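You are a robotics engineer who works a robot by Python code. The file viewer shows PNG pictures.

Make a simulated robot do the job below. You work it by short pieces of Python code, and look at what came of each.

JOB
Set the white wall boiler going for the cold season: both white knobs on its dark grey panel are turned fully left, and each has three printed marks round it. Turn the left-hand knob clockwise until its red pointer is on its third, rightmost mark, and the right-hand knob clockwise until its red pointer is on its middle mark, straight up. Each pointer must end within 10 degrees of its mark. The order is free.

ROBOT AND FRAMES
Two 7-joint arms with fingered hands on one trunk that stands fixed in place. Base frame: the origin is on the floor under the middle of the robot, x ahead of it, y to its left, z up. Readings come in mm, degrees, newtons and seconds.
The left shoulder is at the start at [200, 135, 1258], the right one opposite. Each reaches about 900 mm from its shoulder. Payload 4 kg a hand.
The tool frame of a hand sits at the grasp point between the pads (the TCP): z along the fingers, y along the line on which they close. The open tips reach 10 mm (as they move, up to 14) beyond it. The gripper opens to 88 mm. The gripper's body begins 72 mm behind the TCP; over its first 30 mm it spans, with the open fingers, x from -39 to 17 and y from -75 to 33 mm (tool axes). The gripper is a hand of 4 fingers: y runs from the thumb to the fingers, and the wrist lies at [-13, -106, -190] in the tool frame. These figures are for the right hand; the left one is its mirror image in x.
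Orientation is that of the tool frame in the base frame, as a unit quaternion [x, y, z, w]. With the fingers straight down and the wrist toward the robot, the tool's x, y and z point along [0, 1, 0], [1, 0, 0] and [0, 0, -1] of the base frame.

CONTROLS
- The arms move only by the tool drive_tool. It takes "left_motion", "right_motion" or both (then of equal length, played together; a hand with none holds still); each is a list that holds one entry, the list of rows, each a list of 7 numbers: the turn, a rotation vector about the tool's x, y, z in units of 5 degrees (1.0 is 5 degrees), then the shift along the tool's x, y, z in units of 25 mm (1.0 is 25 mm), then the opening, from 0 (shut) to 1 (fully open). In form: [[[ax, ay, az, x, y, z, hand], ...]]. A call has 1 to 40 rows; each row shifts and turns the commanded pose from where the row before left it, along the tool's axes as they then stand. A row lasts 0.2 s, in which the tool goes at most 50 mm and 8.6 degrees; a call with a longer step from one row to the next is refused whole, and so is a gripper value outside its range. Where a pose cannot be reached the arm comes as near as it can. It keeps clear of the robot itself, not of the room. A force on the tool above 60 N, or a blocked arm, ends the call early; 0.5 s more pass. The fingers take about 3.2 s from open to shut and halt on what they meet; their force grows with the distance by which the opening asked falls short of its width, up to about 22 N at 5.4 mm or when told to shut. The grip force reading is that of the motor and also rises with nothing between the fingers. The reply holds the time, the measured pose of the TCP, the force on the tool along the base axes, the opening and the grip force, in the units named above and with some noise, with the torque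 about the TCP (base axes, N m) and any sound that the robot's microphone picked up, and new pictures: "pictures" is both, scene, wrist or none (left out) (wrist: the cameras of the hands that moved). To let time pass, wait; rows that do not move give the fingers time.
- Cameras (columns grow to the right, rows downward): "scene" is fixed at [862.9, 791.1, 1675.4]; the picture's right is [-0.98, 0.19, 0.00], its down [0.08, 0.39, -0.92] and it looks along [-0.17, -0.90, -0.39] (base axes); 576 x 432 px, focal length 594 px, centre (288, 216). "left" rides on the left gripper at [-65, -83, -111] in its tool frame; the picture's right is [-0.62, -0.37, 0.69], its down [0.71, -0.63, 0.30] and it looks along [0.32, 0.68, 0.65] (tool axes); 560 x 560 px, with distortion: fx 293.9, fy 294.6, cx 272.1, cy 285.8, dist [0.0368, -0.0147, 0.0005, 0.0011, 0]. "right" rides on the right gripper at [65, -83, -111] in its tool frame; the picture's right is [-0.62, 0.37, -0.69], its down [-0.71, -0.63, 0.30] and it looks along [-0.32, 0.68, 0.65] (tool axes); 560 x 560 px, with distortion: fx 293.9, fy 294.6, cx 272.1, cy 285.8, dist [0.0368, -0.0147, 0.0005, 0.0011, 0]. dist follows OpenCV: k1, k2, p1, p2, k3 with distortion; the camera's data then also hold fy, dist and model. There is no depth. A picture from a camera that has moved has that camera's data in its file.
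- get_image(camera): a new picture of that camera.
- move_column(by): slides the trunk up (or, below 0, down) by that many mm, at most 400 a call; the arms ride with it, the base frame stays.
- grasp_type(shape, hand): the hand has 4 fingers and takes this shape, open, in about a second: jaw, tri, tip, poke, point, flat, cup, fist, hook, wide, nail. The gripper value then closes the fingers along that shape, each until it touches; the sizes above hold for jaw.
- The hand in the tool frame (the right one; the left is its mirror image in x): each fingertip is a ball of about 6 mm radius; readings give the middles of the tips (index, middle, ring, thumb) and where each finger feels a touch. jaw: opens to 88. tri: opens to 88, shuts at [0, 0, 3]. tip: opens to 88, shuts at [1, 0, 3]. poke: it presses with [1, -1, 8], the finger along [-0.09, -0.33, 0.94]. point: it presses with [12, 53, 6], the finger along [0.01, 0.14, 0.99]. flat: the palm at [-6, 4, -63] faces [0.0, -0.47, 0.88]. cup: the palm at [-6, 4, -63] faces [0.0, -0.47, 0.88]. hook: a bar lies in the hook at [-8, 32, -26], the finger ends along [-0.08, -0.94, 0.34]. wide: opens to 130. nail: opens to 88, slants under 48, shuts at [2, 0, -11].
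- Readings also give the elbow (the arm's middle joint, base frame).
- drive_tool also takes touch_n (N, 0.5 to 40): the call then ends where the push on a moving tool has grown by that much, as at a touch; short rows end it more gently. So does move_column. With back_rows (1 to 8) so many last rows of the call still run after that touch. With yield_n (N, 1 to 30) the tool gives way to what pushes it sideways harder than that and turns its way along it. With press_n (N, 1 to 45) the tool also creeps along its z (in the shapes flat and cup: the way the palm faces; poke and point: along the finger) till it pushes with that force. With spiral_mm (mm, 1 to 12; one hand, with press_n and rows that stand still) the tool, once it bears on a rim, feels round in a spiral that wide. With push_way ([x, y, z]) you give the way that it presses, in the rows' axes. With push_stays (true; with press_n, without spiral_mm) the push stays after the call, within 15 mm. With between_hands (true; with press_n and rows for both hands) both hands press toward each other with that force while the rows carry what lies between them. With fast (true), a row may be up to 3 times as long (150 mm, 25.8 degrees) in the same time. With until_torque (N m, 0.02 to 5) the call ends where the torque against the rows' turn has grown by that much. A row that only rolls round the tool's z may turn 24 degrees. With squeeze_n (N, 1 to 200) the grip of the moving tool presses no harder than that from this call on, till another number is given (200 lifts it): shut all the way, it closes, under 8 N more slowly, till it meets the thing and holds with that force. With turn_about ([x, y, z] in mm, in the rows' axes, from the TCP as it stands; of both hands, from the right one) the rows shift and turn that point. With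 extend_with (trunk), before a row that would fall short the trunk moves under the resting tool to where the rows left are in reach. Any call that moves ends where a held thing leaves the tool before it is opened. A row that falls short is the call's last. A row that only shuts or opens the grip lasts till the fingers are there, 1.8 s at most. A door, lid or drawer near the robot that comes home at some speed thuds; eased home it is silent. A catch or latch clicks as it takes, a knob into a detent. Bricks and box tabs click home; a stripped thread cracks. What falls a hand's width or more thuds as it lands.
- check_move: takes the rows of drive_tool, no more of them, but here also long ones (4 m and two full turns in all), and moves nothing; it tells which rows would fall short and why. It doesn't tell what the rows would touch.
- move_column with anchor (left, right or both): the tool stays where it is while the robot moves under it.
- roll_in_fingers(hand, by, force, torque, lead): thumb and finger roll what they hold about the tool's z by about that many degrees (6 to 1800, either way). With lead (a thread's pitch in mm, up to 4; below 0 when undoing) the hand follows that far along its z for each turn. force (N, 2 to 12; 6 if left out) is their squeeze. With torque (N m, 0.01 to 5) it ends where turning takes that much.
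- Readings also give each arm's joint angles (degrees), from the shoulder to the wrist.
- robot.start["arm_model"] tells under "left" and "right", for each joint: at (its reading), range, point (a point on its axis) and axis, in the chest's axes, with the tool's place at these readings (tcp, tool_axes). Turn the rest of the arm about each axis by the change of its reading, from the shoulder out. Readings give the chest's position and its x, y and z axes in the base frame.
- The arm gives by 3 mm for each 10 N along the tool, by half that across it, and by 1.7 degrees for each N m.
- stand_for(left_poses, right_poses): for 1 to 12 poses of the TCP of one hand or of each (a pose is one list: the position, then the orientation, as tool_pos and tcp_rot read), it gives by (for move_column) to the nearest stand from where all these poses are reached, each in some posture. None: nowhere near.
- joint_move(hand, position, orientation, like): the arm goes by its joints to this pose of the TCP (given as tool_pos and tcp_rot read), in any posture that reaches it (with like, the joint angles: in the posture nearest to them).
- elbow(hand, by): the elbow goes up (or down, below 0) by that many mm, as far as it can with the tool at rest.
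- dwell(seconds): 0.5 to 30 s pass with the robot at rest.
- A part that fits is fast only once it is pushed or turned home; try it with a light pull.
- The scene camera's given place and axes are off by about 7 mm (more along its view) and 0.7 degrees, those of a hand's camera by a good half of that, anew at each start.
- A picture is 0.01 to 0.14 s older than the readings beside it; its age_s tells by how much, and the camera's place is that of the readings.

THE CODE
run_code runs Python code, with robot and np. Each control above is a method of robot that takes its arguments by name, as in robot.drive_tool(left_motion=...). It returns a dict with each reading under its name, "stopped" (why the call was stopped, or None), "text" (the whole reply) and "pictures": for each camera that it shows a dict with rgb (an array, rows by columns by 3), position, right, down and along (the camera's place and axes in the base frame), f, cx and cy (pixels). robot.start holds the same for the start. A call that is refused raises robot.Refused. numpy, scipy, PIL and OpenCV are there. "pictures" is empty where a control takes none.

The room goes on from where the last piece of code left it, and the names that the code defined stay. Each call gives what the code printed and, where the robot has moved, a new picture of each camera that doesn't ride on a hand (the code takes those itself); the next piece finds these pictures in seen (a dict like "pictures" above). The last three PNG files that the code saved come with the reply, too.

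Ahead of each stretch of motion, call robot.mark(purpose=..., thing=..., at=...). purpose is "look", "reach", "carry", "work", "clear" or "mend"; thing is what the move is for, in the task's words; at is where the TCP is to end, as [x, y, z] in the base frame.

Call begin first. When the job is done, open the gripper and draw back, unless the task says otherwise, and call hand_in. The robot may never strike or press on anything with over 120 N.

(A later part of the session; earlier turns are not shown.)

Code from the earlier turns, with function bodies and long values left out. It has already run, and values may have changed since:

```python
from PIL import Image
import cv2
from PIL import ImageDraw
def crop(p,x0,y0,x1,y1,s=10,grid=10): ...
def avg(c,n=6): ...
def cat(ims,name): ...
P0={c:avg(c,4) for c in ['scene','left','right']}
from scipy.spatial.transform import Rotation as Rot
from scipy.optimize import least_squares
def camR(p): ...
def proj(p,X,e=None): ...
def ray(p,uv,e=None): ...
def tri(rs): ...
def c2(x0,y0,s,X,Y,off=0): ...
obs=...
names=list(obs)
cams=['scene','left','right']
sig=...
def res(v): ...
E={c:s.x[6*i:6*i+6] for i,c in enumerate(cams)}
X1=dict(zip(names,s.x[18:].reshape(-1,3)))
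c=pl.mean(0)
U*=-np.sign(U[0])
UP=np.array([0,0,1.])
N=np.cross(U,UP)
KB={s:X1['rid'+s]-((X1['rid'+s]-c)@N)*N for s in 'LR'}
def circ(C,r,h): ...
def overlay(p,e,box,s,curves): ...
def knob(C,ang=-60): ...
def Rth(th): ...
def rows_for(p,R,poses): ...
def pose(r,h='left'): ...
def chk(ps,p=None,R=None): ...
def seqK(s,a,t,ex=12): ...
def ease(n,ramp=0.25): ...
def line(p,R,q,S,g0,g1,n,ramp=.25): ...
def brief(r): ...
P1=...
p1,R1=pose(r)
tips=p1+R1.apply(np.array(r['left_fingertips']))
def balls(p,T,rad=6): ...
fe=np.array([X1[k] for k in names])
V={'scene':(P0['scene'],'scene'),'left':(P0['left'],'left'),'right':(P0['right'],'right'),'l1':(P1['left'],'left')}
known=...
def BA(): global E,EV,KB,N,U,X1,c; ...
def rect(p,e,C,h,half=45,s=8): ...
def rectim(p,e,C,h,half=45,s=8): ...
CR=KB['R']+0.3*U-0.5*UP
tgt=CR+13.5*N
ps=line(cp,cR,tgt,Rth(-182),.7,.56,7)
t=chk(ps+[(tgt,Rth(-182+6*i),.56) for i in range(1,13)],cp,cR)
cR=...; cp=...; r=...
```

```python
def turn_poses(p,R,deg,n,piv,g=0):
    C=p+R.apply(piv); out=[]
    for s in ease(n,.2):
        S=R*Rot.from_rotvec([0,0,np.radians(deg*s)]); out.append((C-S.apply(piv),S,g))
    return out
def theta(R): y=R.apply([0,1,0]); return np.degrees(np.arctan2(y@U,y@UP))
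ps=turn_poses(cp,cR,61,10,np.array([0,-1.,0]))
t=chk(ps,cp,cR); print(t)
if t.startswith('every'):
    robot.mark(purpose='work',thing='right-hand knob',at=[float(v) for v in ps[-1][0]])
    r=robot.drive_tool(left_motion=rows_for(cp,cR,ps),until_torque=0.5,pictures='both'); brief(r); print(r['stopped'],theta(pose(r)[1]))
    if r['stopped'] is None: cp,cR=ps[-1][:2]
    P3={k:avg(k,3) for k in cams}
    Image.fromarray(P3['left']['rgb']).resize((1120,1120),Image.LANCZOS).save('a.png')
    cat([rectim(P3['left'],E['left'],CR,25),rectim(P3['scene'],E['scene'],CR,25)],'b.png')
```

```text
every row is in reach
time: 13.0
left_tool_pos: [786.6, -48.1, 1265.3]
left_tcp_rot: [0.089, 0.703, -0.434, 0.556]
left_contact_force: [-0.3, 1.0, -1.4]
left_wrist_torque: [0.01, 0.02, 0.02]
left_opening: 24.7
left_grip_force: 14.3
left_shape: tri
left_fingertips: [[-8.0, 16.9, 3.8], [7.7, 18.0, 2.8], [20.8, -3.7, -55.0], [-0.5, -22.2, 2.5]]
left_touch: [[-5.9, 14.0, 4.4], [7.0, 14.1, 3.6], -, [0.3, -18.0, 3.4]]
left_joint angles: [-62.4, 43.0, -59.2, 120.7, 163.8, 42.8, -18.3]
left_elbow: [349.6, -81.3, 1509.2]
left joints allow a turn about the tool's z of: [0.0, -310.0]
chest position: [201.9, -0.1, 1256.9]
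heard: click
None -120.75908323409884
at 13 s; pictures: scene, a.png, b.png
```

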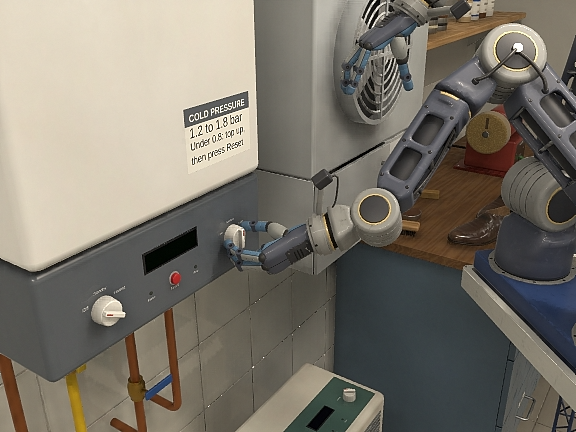

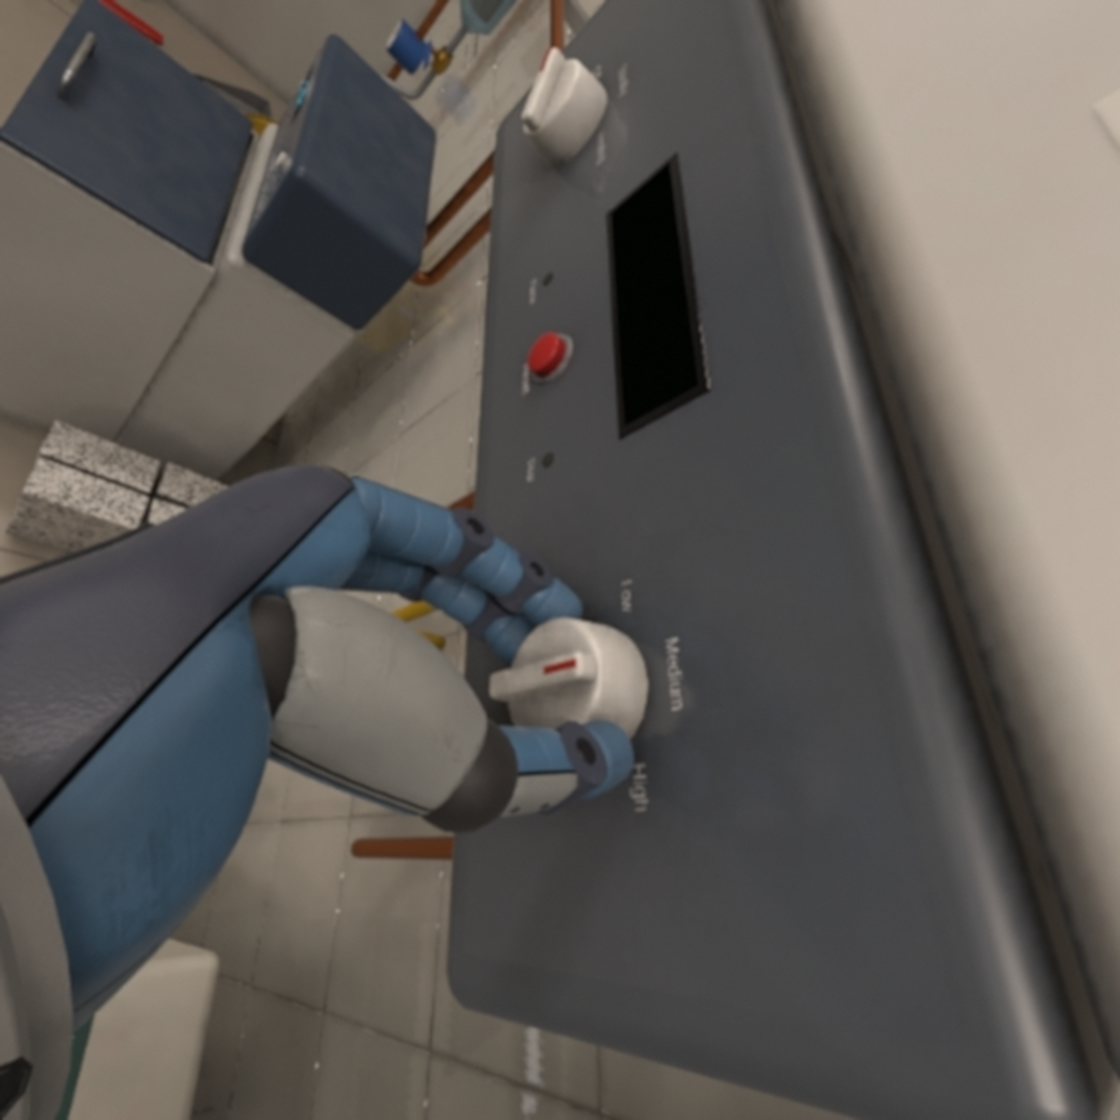

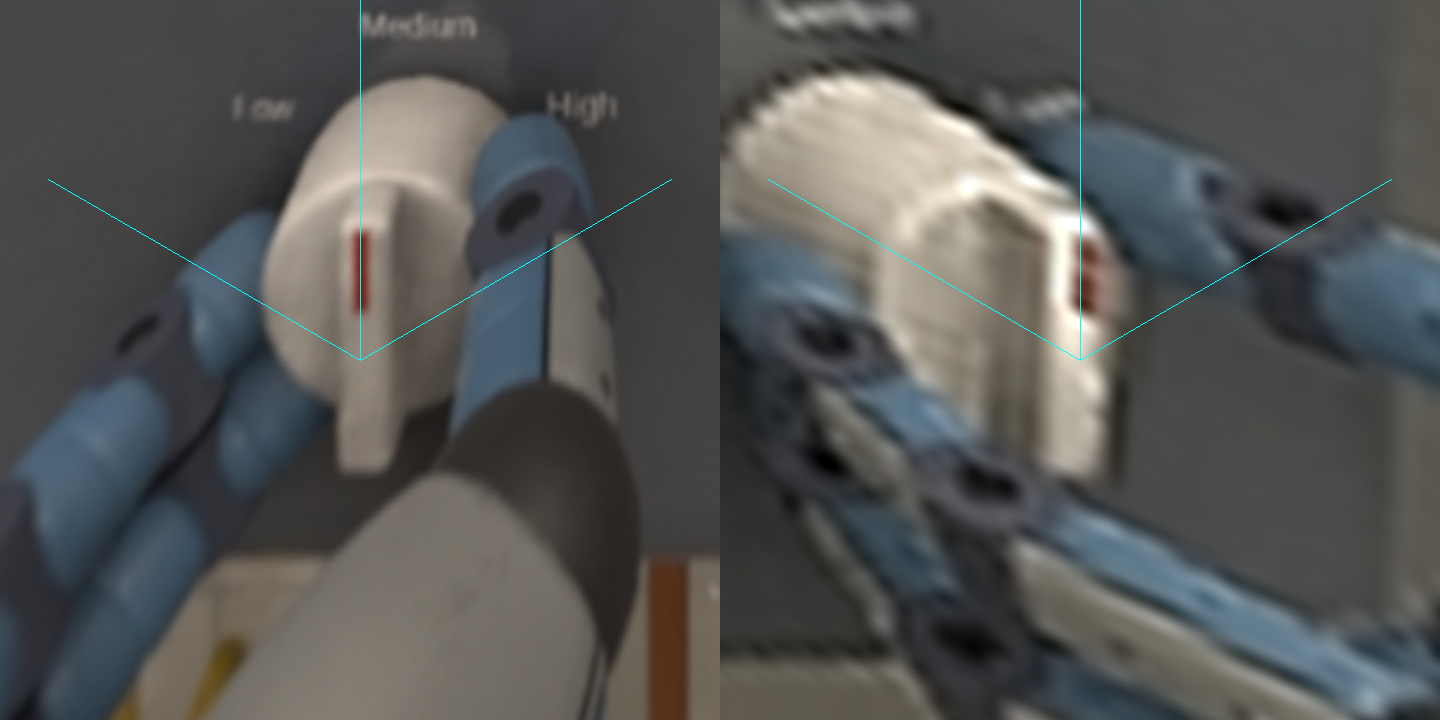

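```python
AM=robot.start['arm_model']['left']; CH=np.array(r['chest position'])
def fk(q):
    R=Rot.identity(); t=np.zeros(3); pts=[]
    for i in range(7):
        a=np.array(AM['axis'][i]); a/=np.linalg.norm(a); P=np.array(AM['point'][i]); pts.append(R.apply(P)+t+CH)
        S=Rot.from_rotvec(a*np.radians(q[i]-AM['at'][i])); t=t+R.apply(P-S.apply(P)); R=R*S
    return R.apply(AM['tcp'])+t+CH, R*Rot.from_matrix(np.array(AM['tool_axes']).T), pts
qn=np.array(r['left_joint angles']); print(fk(qn)[0],fk(qn)[2][3])
def ik(p,R,q0,ey=None):
    def f(q):
        a,B,pts=fk(q); o=np.r_[a-p,np.degrees((B.inv()*R).as_rotvec())*3]
        return np.r_[o,0.01*(q-q0)] if ey is None else np.r_[o,0.05*(pts[3][1]-ey),0.001*(q-q0)]
    s=least_squares(f,q0); return s.x,np.linalg.norm(s.fun[:6])
CL=KB['L']
for ey in [120,200,260]:
    q=np.array([15,40,10,60,80,30,60.])
    for th in range(-210,-10,20):
        q,e=ik(CL+13*N,Rth(th),q,ey); print(ey,th,q.round(0),round(e,1),fk(q)[2][3].round(0))
for b in [-210,-200,-190,-180,-170,-160,-150,-135,-121]:
    print(b,chk([(cp+40*N,cR,.6)]+seqK('L',b,120,6),cp,cR))
```

```text
[ 785.03  -47.38 1265.69] [ 348.85  -80.57 1508.14]
120 -210 [  5.  81. -89.  19. 145.  93. 133.] 2.8 [ 553.  200. 1313.]
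120 -190 [  -8.   86. -108.   44.  155.   97.  116.] 0.0 [ 561.  120. 1293.]
120 -170 [  -6.  103. -145.   59.  186.   96.  117.] 0.0 [ 559.  120. 1205.]
120 -150 [  -5.  112. -156.   70.  190.   88.  109.] 0.0 [ 548.  120. 1156.]
120 -130 [  -5.  118. -161.   78.  191.   77.   98.] 0.0 [ 534.  120. 1117.]
120 -110 [  -5.  124. -163.   82.  192.   63.   84.] 0.0 [ 519.  120. 1085.]
120 -90 [  -5.  128. -163.   83.  198.   48.   64.] 0.0 [ 505.  120. 1062.]
120 -70 [  -5.  130. -161.   80.  214.   36.   33.] 0.0 [ 498.  120. 1051.]
120 -50 [  -6.  129. -156.   74.  245.   33.  -13.] 0.0 [ 501.  120. 1055.]
120 -30 [  -6.  125. -148.   64.  265.   45.  -54.] 0.0 [ 514.  120. 1077.]
200 -210 [  9.  77. -44.  14. 100.  86. 132.] 2.2 [ 549.  216. 1315.]
200 -190 [ 11.  60.  -2.  44.  57.  62. 106.] 0.0 [ 524.  200. 1408.]
200 -170 [13. 52.  6. 59. 54. 42. 86.] 0.0 [ 502.  200. 1448.]
200 -150 [14. 49. 11. 70. 66. 24. 55.] 0.0 [ 488.  200. 1468.]
200 -130 [ 15.  48.  13.  78. 119.  17. -14.] 0.0 [ 484.  200. 1473.]
200 -110 [ 14.  49.  14.  82. 154.  29. -64.] 0.0 [ 490.  200. 1465.]
200 -90 [ 14.  53.  13.  83. 160.  44. -86.] 0.0 [ 502.  200. 1447.]
200 -70 [  13.   57.   11.   80.  159.   59. -100.] 0.0 [ 517.  200. 1421.]
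200 -50 [  12.   63.    8.   74.  154.   70. -112.] 0.0 [ 531.  200. 1390.]
200 -30 [  11.   69.    3.   64.  149.   79. -121.] 0.0 [ 544.  200. 1354.]
260 -210 [ 21.  82.  92.  16. -34.  78. 144.] 2.3 [ 547.  227. 1312.]
260 -190 [ 26.  65.  43.  44.  11.  53. 122.] 0.0 [ 515.  260. 1388.]
260 -170 [ 27.  57.  39.  59.  15.  33. 105.] 0.0 [ 495.  260. 1428.]
260 -150 [28. 54. 38. 70. 19. 14. 86.] 0.0 [ 483.  260. 1447.]
260 -130 [ 28.  53.  38.  78. -30.  -7. 119.] 0.0 [ 480.  260. 1451.]
260 -110 [ 28.  54.  37.  82. -14. -24.  88.] 0.0 [ 485.  260. 1443.]
260 -90 [ 27.  58.  35.  83. -19. -40.  75.] 0.0 [ 496.  260. 1426.]
260 -70 [ 26.  62.  33.  80. -27. -53.  65.] 0.0 [ 509.  260. 1401.]
260 -50 [ 24.  67.  30.  74. -37. -63.  56.] 0.0 [ 521.  260. 1371.]
260 -30 [ 24.  72.  29.  64. -49. -70.  48.] 0.0 [ 531.  260. 1337.]
-210 every row is in reach
-200 every row is in reach
-190 every row is in reach
-180 every row is in reach
-170 every row is in reach
-160 every row is in reach
-150 every row is in reach
-135 every row is in reach
-121 every row is in reach
at 13 s; pictures: scene
```

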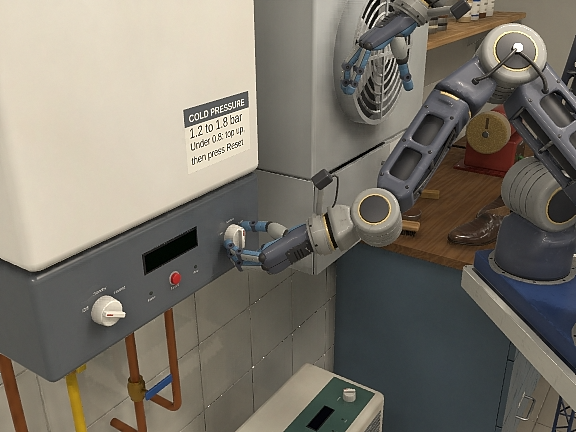

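```python
from scipy.special import comb
def bez(ctrl,n,R,S,g,ramp=.25):
    ctrl=np.array(ctrl); m=len(ctrl)-1; t=np.linspace(0,1,400)
    B=sum(comb(m,i)*np.outer(t**i*(1-t)**(m-i),ctrl[i]) for i in range(m+1))
    L=np.r_[0,np.cumsum(np.linalg.norm(np.diff(B,axis=0),axis=1))]; L/=L[-1]; w=(R.inv()*S).as_rotvec()
    return [(np.array([np.interp(s,L,B[:,k]) for k in range(3)]),R*Rot.from_rotvec(w*(3*s*s-2*s**3)),g) for s in ease(n,ramp)]
back=line(cp,cR,cp+30*N,cR,.56,.56,3)
bp=back[-1][0]
ps=bez([bp,bp+20*N-20*U,CL+65*N+15*U,CL+45*N],13,cR,Rth(-168),.56)
rw=rows_for(bp,cR,ps); A=np.array(rw[0]); mx=np.linalg.norm(A[:,:3],axis=1).max()*5; print(mx,np.linalg.norm(A[:,3:6],axis=1).max()*25)
t=chk(back+ps+[(CL+13*N,Rth(-168),.56)]+turn_poses(CL+13*N,Rth(-168),122,19,np.zeros(3)),cp,cR); print(t)
if t.startswith('every') and mx<8.6:
    robot.mark(purpose='clear',thing='right-hand knob',at=[float(v) for v in bp])
    r=robot.drive_tool(left_motion=[[[0,0,0,0,0,0,.56]]]); print(r['left_opening'],r['time'])
    r=robot.drive_tool(left_motion=rows_for(cp,cR,back)); print(r['left_tool_pos'],r['stopped'])
    robot.mark(purpose='reach',thing='left-hand knob',at=[float(v) for v in CL+13*N])
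    r=robot.drive_tool(left_motion=rw,pictures='both'); brief(r); cp,cR=ps[-1][:2]; print(cp)
    P4={k:avg(k,3) for k in cams}
    p4,R4=pose(r); tips=p4+R4.apply(np.array(r['left_fingertips']))
    overlay(P4['left'],E['left'],(220,250,420,450),6,knob(CL)+balls(P4['left'],tips)).save('a.png')
    cat([rectim(P4['left'],E['left'],CL,0),rectim(P4['left'],E['left'],CL,25)],'b.png')
```

```text
6.584953090193415 24.080081582095854
every row is in reach
49.5 14.4
[765.0, -27.7, 1266.0] None
time: 18.5
left_tool_pos: [940.8, 151.6, 1265.2]
left_tcp_rot: [-0.2, 0.678, -0.621, 0.338]
left_contact_force: [-0.1, -1.0, 0.1]
left_wrist_torque: [0.01, -0.03, 0.03]
left_opening: 49.5
left_grip_force: 0.1
left_shape: tri
left_fingertips: [[-7.8, 29.8, 3.7], [8.0, 30.4, 2.3], [20.9, -6.0, -46.5], [0.4, -31.0, 3.5]]
left_joint angles: [-7.6, 53.1, -39.1, 68.4, 92.2, 59.9, 70.1]
left_elbow: [505.9, 117.1, 1453.8]
left joints allow a turn about the tool's z of: [70.0, -50.0]
chest position: [202.2, 0.1, 1256.7]
[ 943.05  152.45 1263.33]
at 18 s; pictures: scene, a.png, b.png
```

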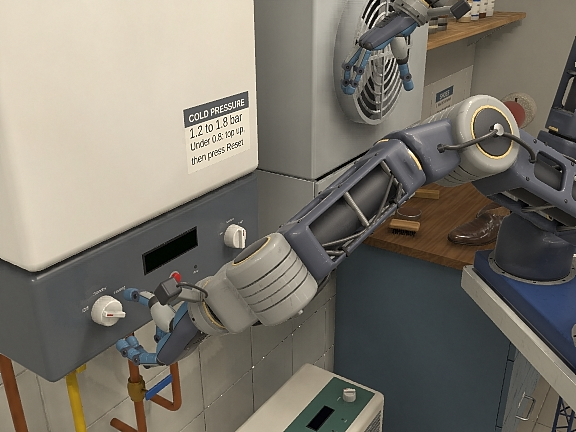

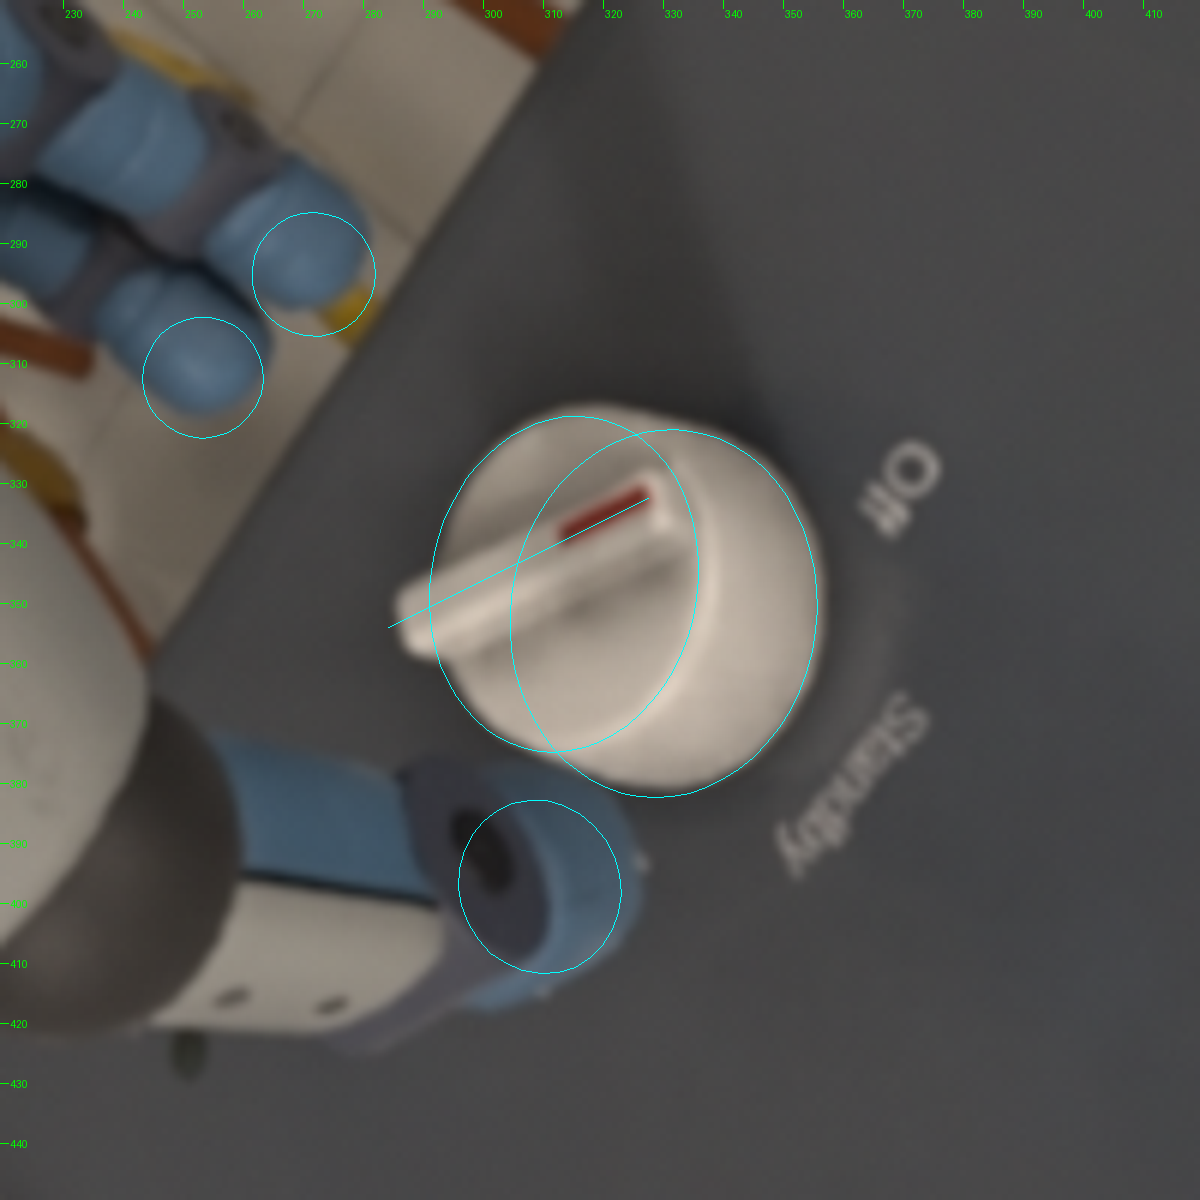

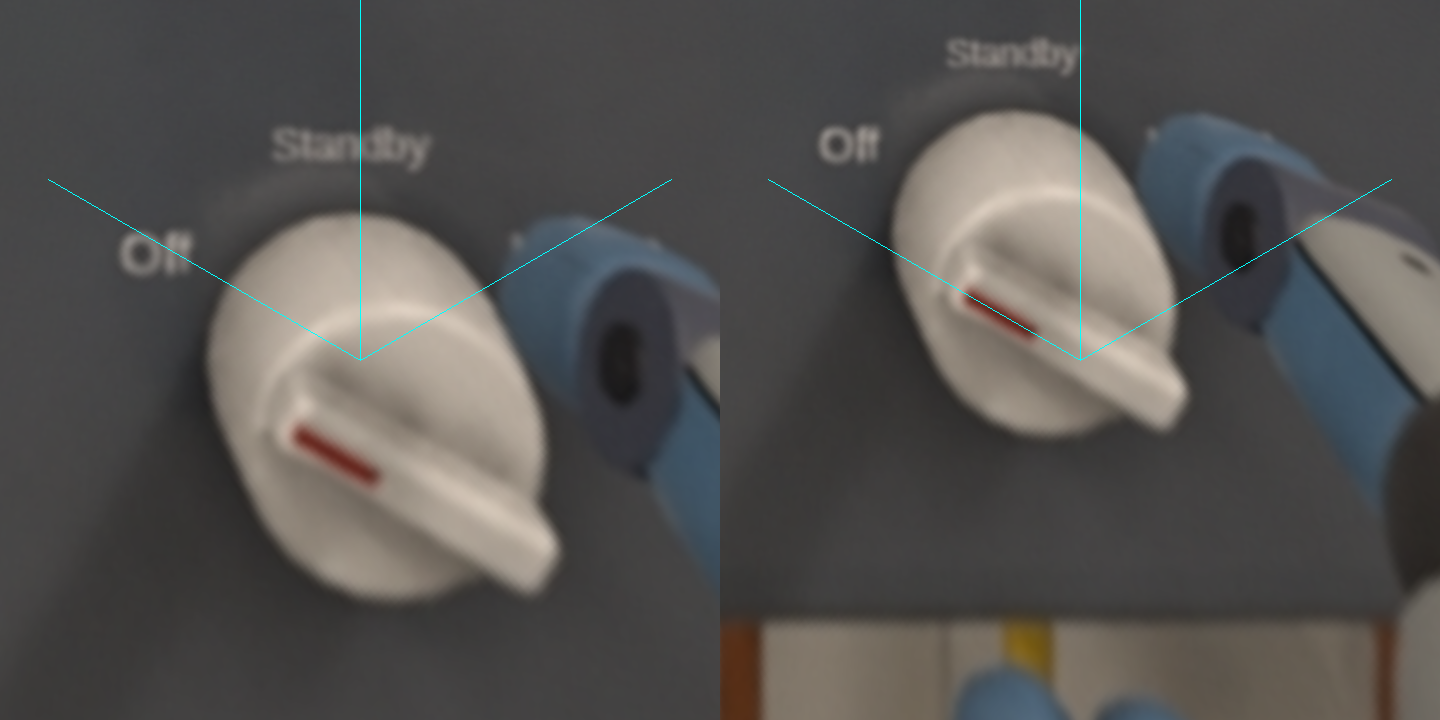

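```python
CL=KB['L']-0.9*U+0.7*UP
tgt=CL+13.5*N
ps=line(p4,R4,tgt,Rth(-168),.56,.56,6)
t=chk(ps+turn_poses(tgt,Rth(-168),124,19,np.zeros(3)),p4,R4); print(t)
if t.startswith('every'):
    robot.mark(purpose='reach',thing='left-hand knob',at=[float(v) for v in tgt])
    r=robot.drive_tool(left_motion=rows_for(p4,R4,ps),touch_n=8); print(r['stopped'],r['left_tool_pos'],tgt)
    if r['stopped'] is None:
        cp,cR=ps[-1][:2]
        r=robot.drive_tool(left_motion=[[[0,0,0,0,0,0,0]]],squeeze_n=15,pictures='both'); brief(r)
    P5={k:avg(k,3) for k in cams}
    Image.fromarray(P5['left']['rgb']).resize((1120,1120),Image.LANCZOS).save('a.png')
    cat([rectim(P5['left'],E['left'],CL,25),rectim(P0['left'],EV['left'],KB['L'],0)],'b.png')
```

```text
every row is in reach
None [968.2, 131.7, 1264.0] [ 965.95  130.79 1264.03]
time: 22.2
left_tool_pos: [967.5, 131.7, 1263.0]
left_tcp_rot: [-0.2, 0.678, -0.621, 0.338]
left_contact_force: [1.8, 0.2, 0.2]
left_mean force: [0.35, 0.27, 0.22]
left_wrist_torque: [-0.03, -0.03, 0.01]
left_opening: 25.8
left_grip_force: 14.5
left_shape: tri
left_fingertips: [[-7.3, 14.3, 2.9], [7.7, 16.8, 3.0], [21.4, -5.2, -51.4], [0.2, -23.0, 2.2]]
left_touch: [[-6.2, 12.8, 3.8], [7.5, 13.7, 2.6], -, [0.9, -18.9, 2.9]]
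left_joint angles: [-7.5, 56.8, -38.5, 60.5, 91.1, 58.3, 75.8]
left_elbow: [519.4, 119.1, 1432.0]
left joints allow a turn about the tool's z of: [70.0, -30.0]
chest position: [201.6, -0.1, 1255.9]
at 22 s; pictures: scene, a.png, b.png
```

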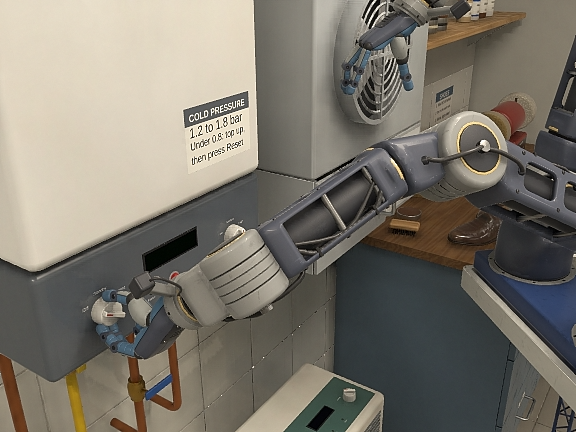

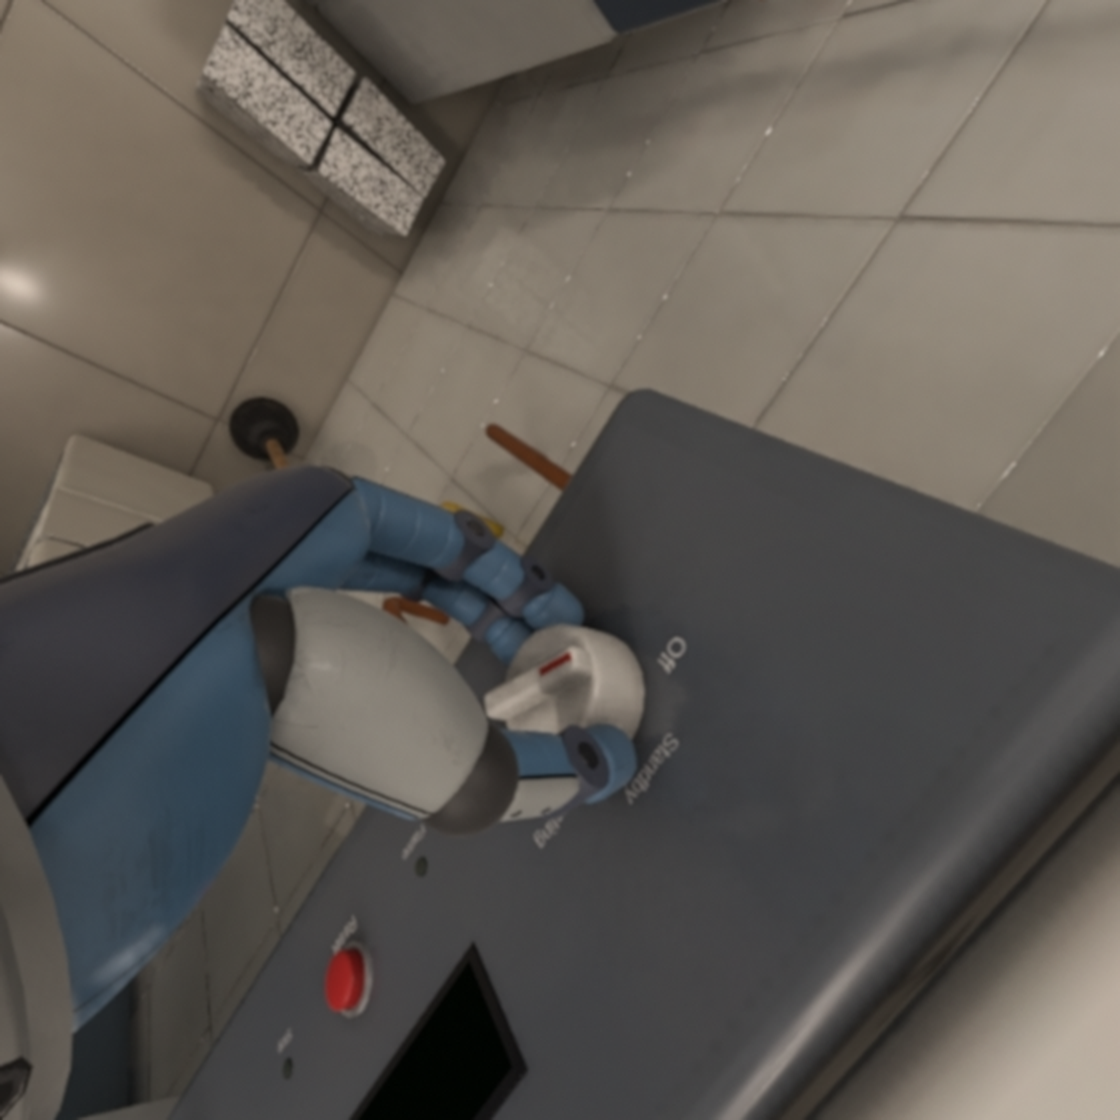

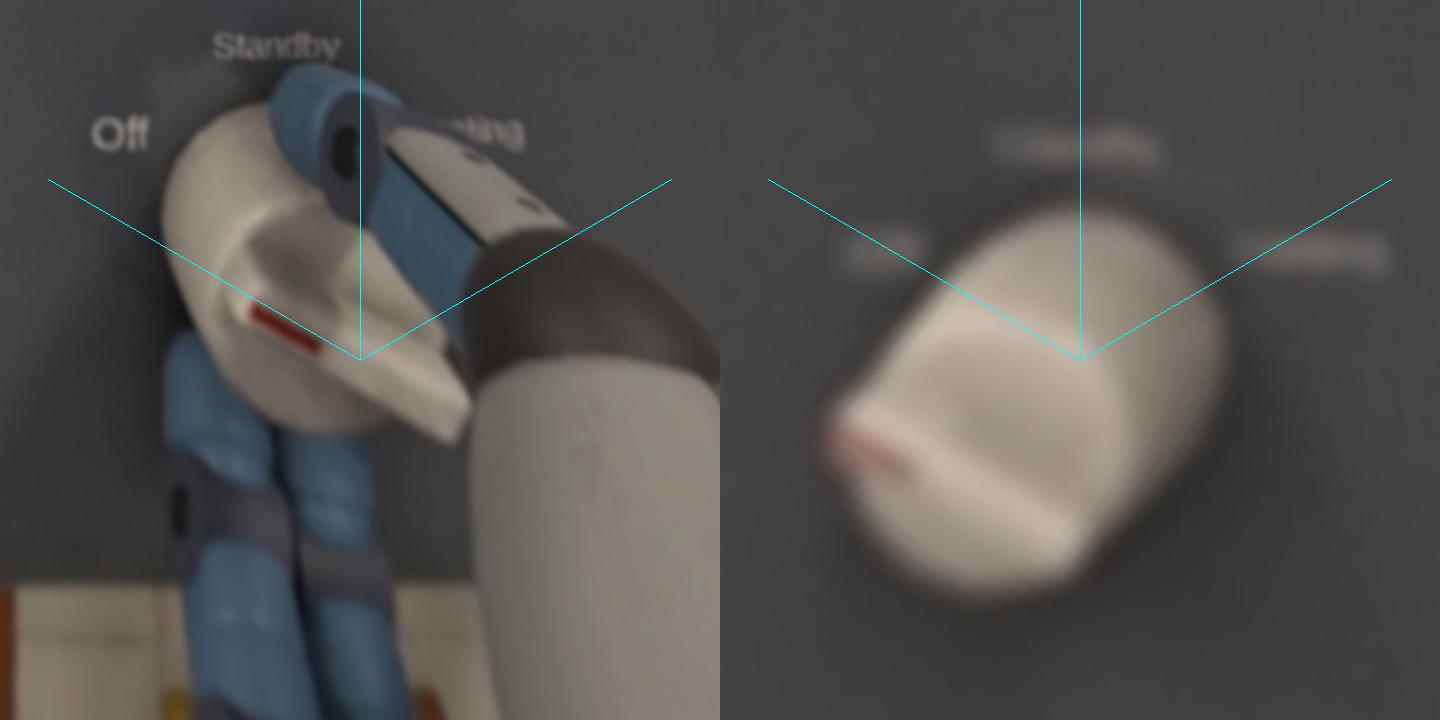

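```python
cp,cR=pose(r)
ps=turn_poses(cp,cR,120,19,np.array([1.2,-1.6,0]))
t=chk(ps,cp,cR); print(t)
if t.startswith('every'):
    robot.mark(purpose='work',thing='left-hand knob',at=[float(v) for v in ps[-1][0]])
    r=robot.drive_tool(left_motion=rows_for(cp,cR,ps),until_torque=0.5,pictures='both'); brief(r); print(r['stopped'],theta(pose(r)[1]))
    if r['stopped'] is None: cp,cR=ps[-1][:2]
    P6={k:avg(k,3) for k in cams}
    Image.fromarray(P6['left']['rgb']).resize((1120,1120),Image.LANCZOS).save('a.png')
    cat([rectim(P6['left'],E['left'],CL,25),rectim(P6['scene'],E['scene'],CL,25)],'b.png')
```

```text
every row is in reach
time: 26.6
left_tool_pos: [965.6, 131.5, 1267.9]
left_tcp_rot: [0.485, 0.513, -0.019, 0.708]
left_contact_force: [-1.2, -0.1, 4.6]
left_wrist_torque: [-0.07, 0.01, 0.0]
left_opening: 23.9
left_grip_force: 14.8
left_shape: tri
left_fingertips: [[-7.3, 14.3, 2.9], [6.4, 16.4, 2.6], [20.1, -3.5, -54.5], [0.2, -23.0, 2.2]]
left_touch: [[-6.1, 12.4, 3.7], [7.5, 14.4, 4.3], -, [1.7, -18.9, 2.8]]
left_joint angles: [9.5, 62.6, 2.9, 73.3, 156.0, 72.3, -110.2]
left_elbow: [533.0, 188.2, 1390.0]
left joints allow a turn about the tool's z of: [60.0, -150.0]
chest position: [201.2, -0.1, 1256.4]
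heard: click, click
None -48.14424530492844
at 27 s; pictures: scene, a.png, b.png
```

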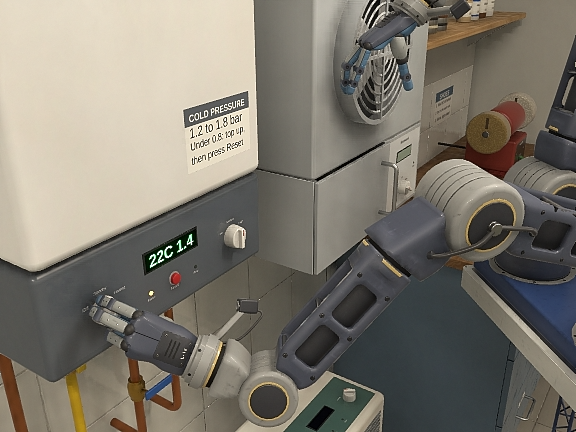

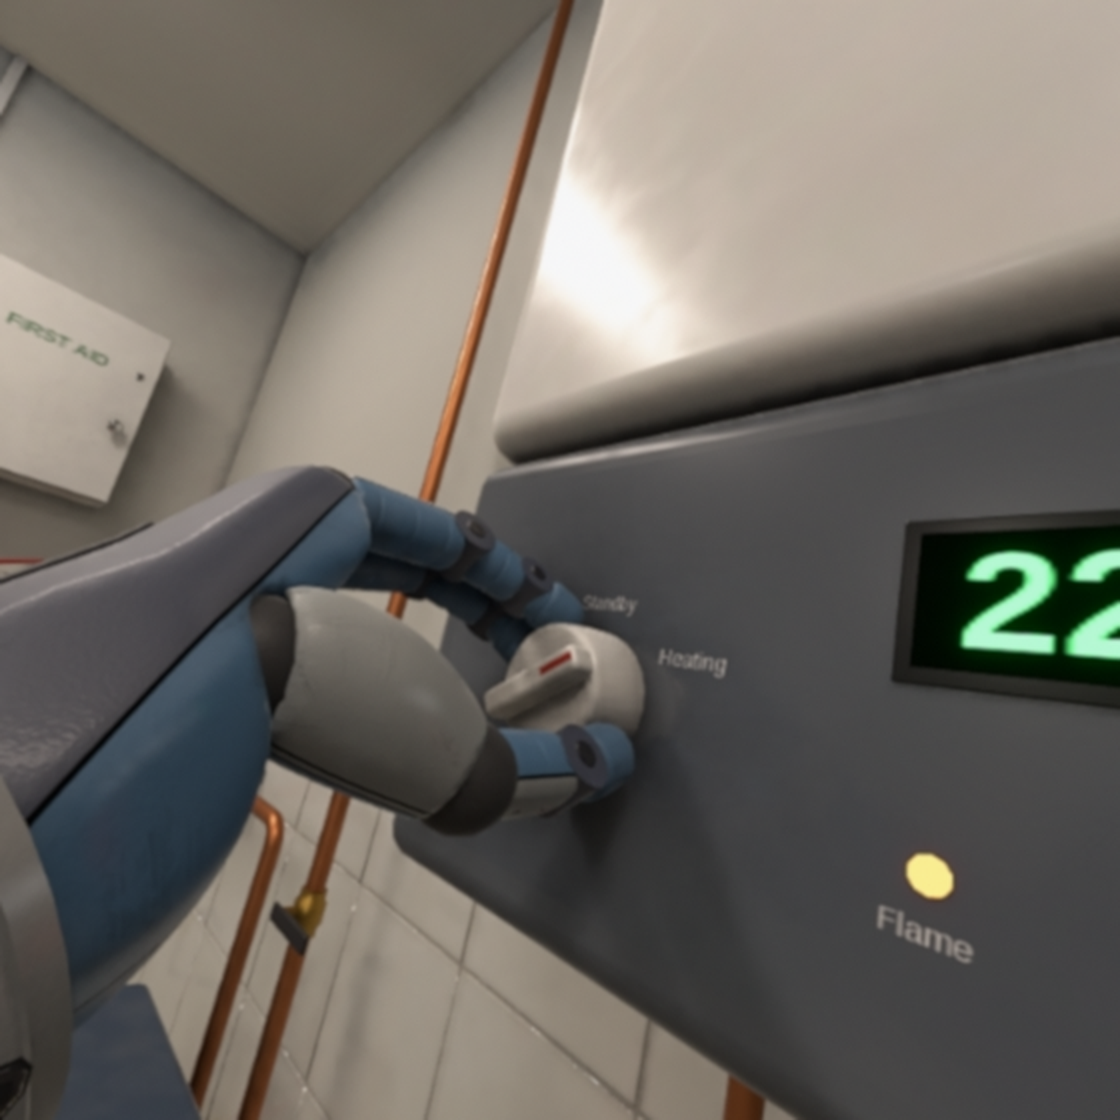

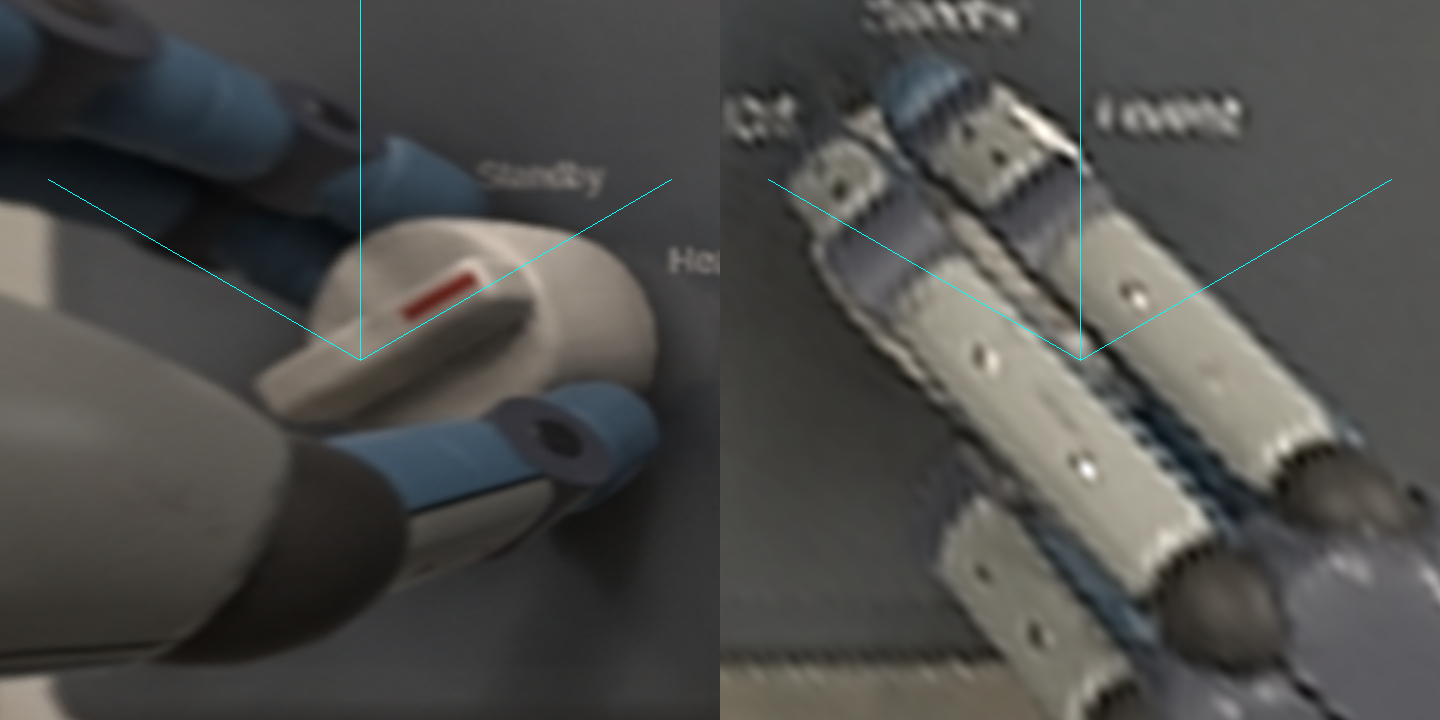

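```python
ps=line(cp,cR,cp+125*N,cR,.56,.7,8)
t=chk(ps,cp,cR); print(t)
if t.startswith('every'):
    robot.mark(purpose='clear',thing='left-hand knob',at=[float(v) for v in ps[-1][0]])
    r=robot.drive_tool(left_motion=[[[0,0,0,0,0,0,.56]]]); print(r['left_opening'])
    r=robot.drive_tool(left_motion=rows_for(cp,cR,ps),pictures='both'); brief(r)
    P7={k:avg(k,3) for k in cams}
    def ang(k,C):
        a=rect(P7[k],E[k],C,25,half=20).astype(float); m=(a[...,0]-a[...,1]>35)
        yy,xx=np.nonzero(m)
        if len(xx)<20: return None
        Q=np.c_[xx-160,160-yy]; v=np.linalg.svd(Q-Q.mean(0),full_matrices=False)[2][0]; v*=np.sign(v@Q.mean(0))
        return round(np.degrees(np.arctan2(*v)),1),round(np.degrees(np.arctan2(*Q.mean(0))),1)
    print('left knob',ang('left',CL),ang('scene',KB['L']),'right knob',ang('scene',CR))
    cat([rectim(P7['left'],E['left'],CL,25,s=6),rectim(P7['scene'],E['scene'],CL,25,s=6),rectim(P7['scene'],E['scene'],CR,25,s=6)],'b.png')
    Image.fromarray(P7['left']['rgb']).resize((1120,1120),Image.LANCZOS).save('a.png')
```

```text
every row is in reach
48.8
time: 30.7
left_tool_pos: [878.5, 220.2, 1267.7]
left_tcp_rot: [0.485, 0.513, -0.019, 0.708]
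left_contact_force: [0.9, -0.2, 0.0]
left_wrist_torque: [0.02, 0.04, 0.01]
left_opening: 59.6
left_grip_force: 0.1
left_shape: tri
left_fingertips: [[-7.8, 35.6, 3.0], [6.2, 37.4, 2.7], [20.9, -6.3, -46.9], [-0.7, -37.8, 1.9]]
left_joint angles: [22.7, 54.9, 5.6, 92.2, 145.9, 84.1, -110.5]
left_elbow: [494.3, 254.3, 1433.9]
left joints allow a turn about the tool's z of: [120.0, -80.0]
chest position: [201.3, 0.0, 1255.7]
left knob (np.float64(59.9), np.float64(53.5)) (np.float64(60.5), np.float64(60.0)) right knob (np.float64(-0.1), np.float64(4.4))
at 31 s; pictures: scene, b.png, a.png
```

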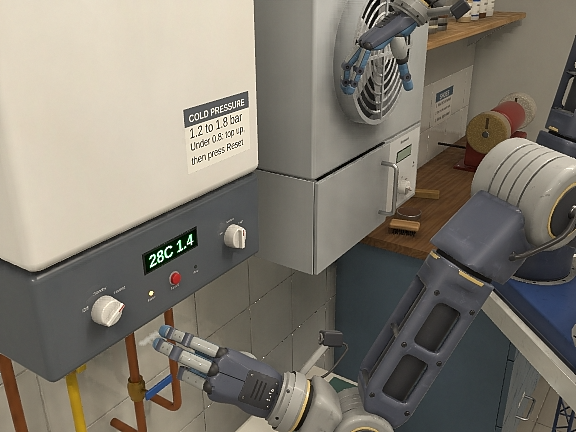

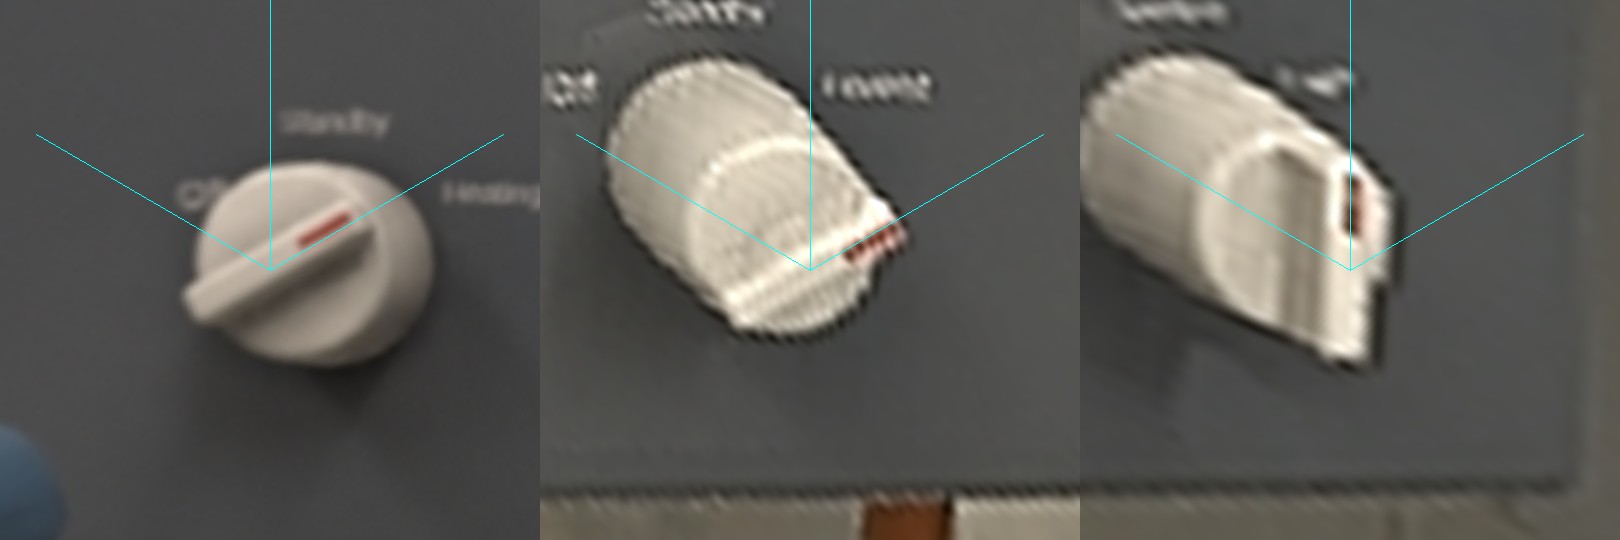

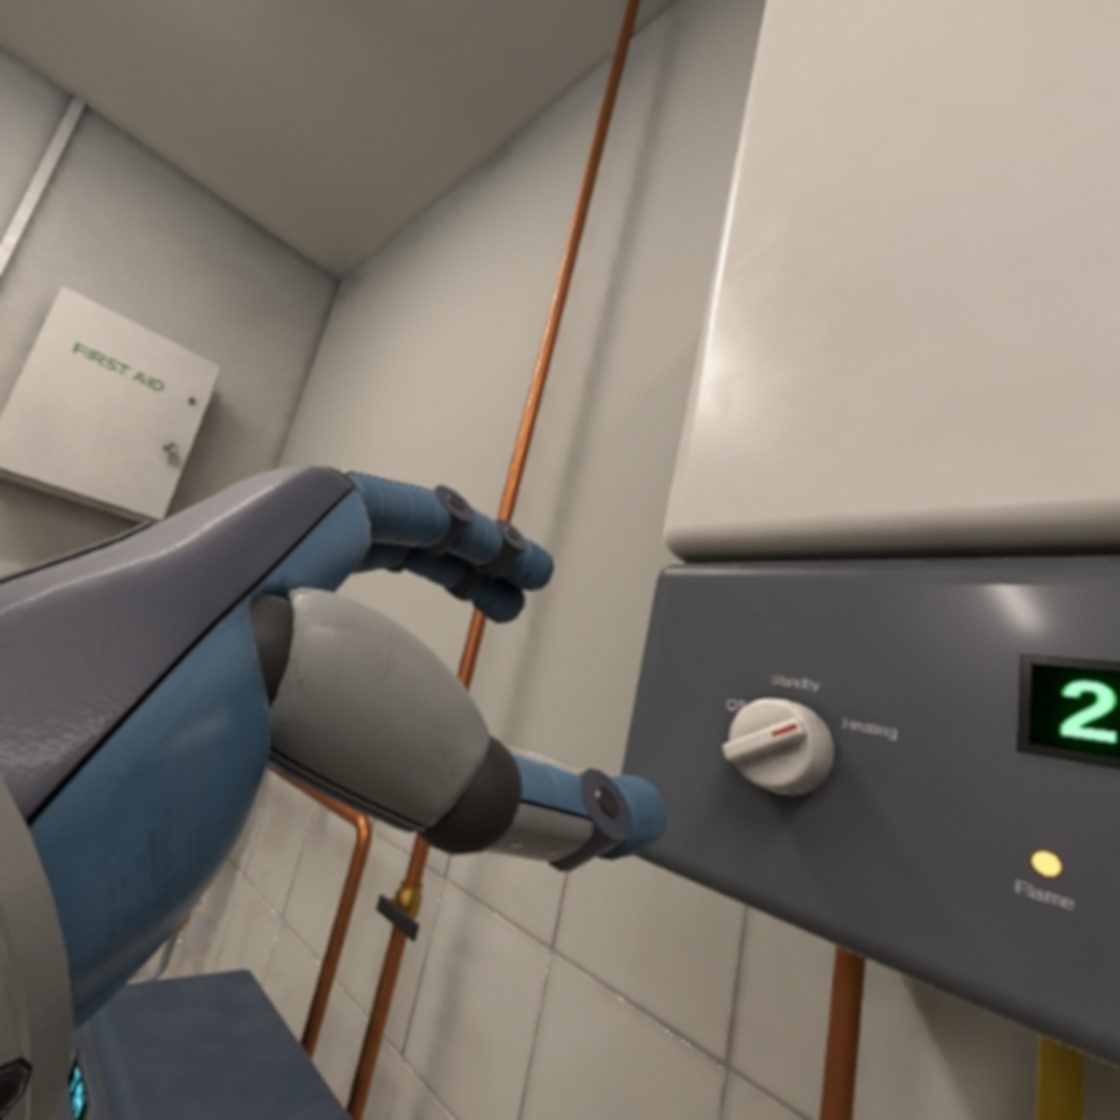

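Request:
hand_in()

```text
Handed in.
```

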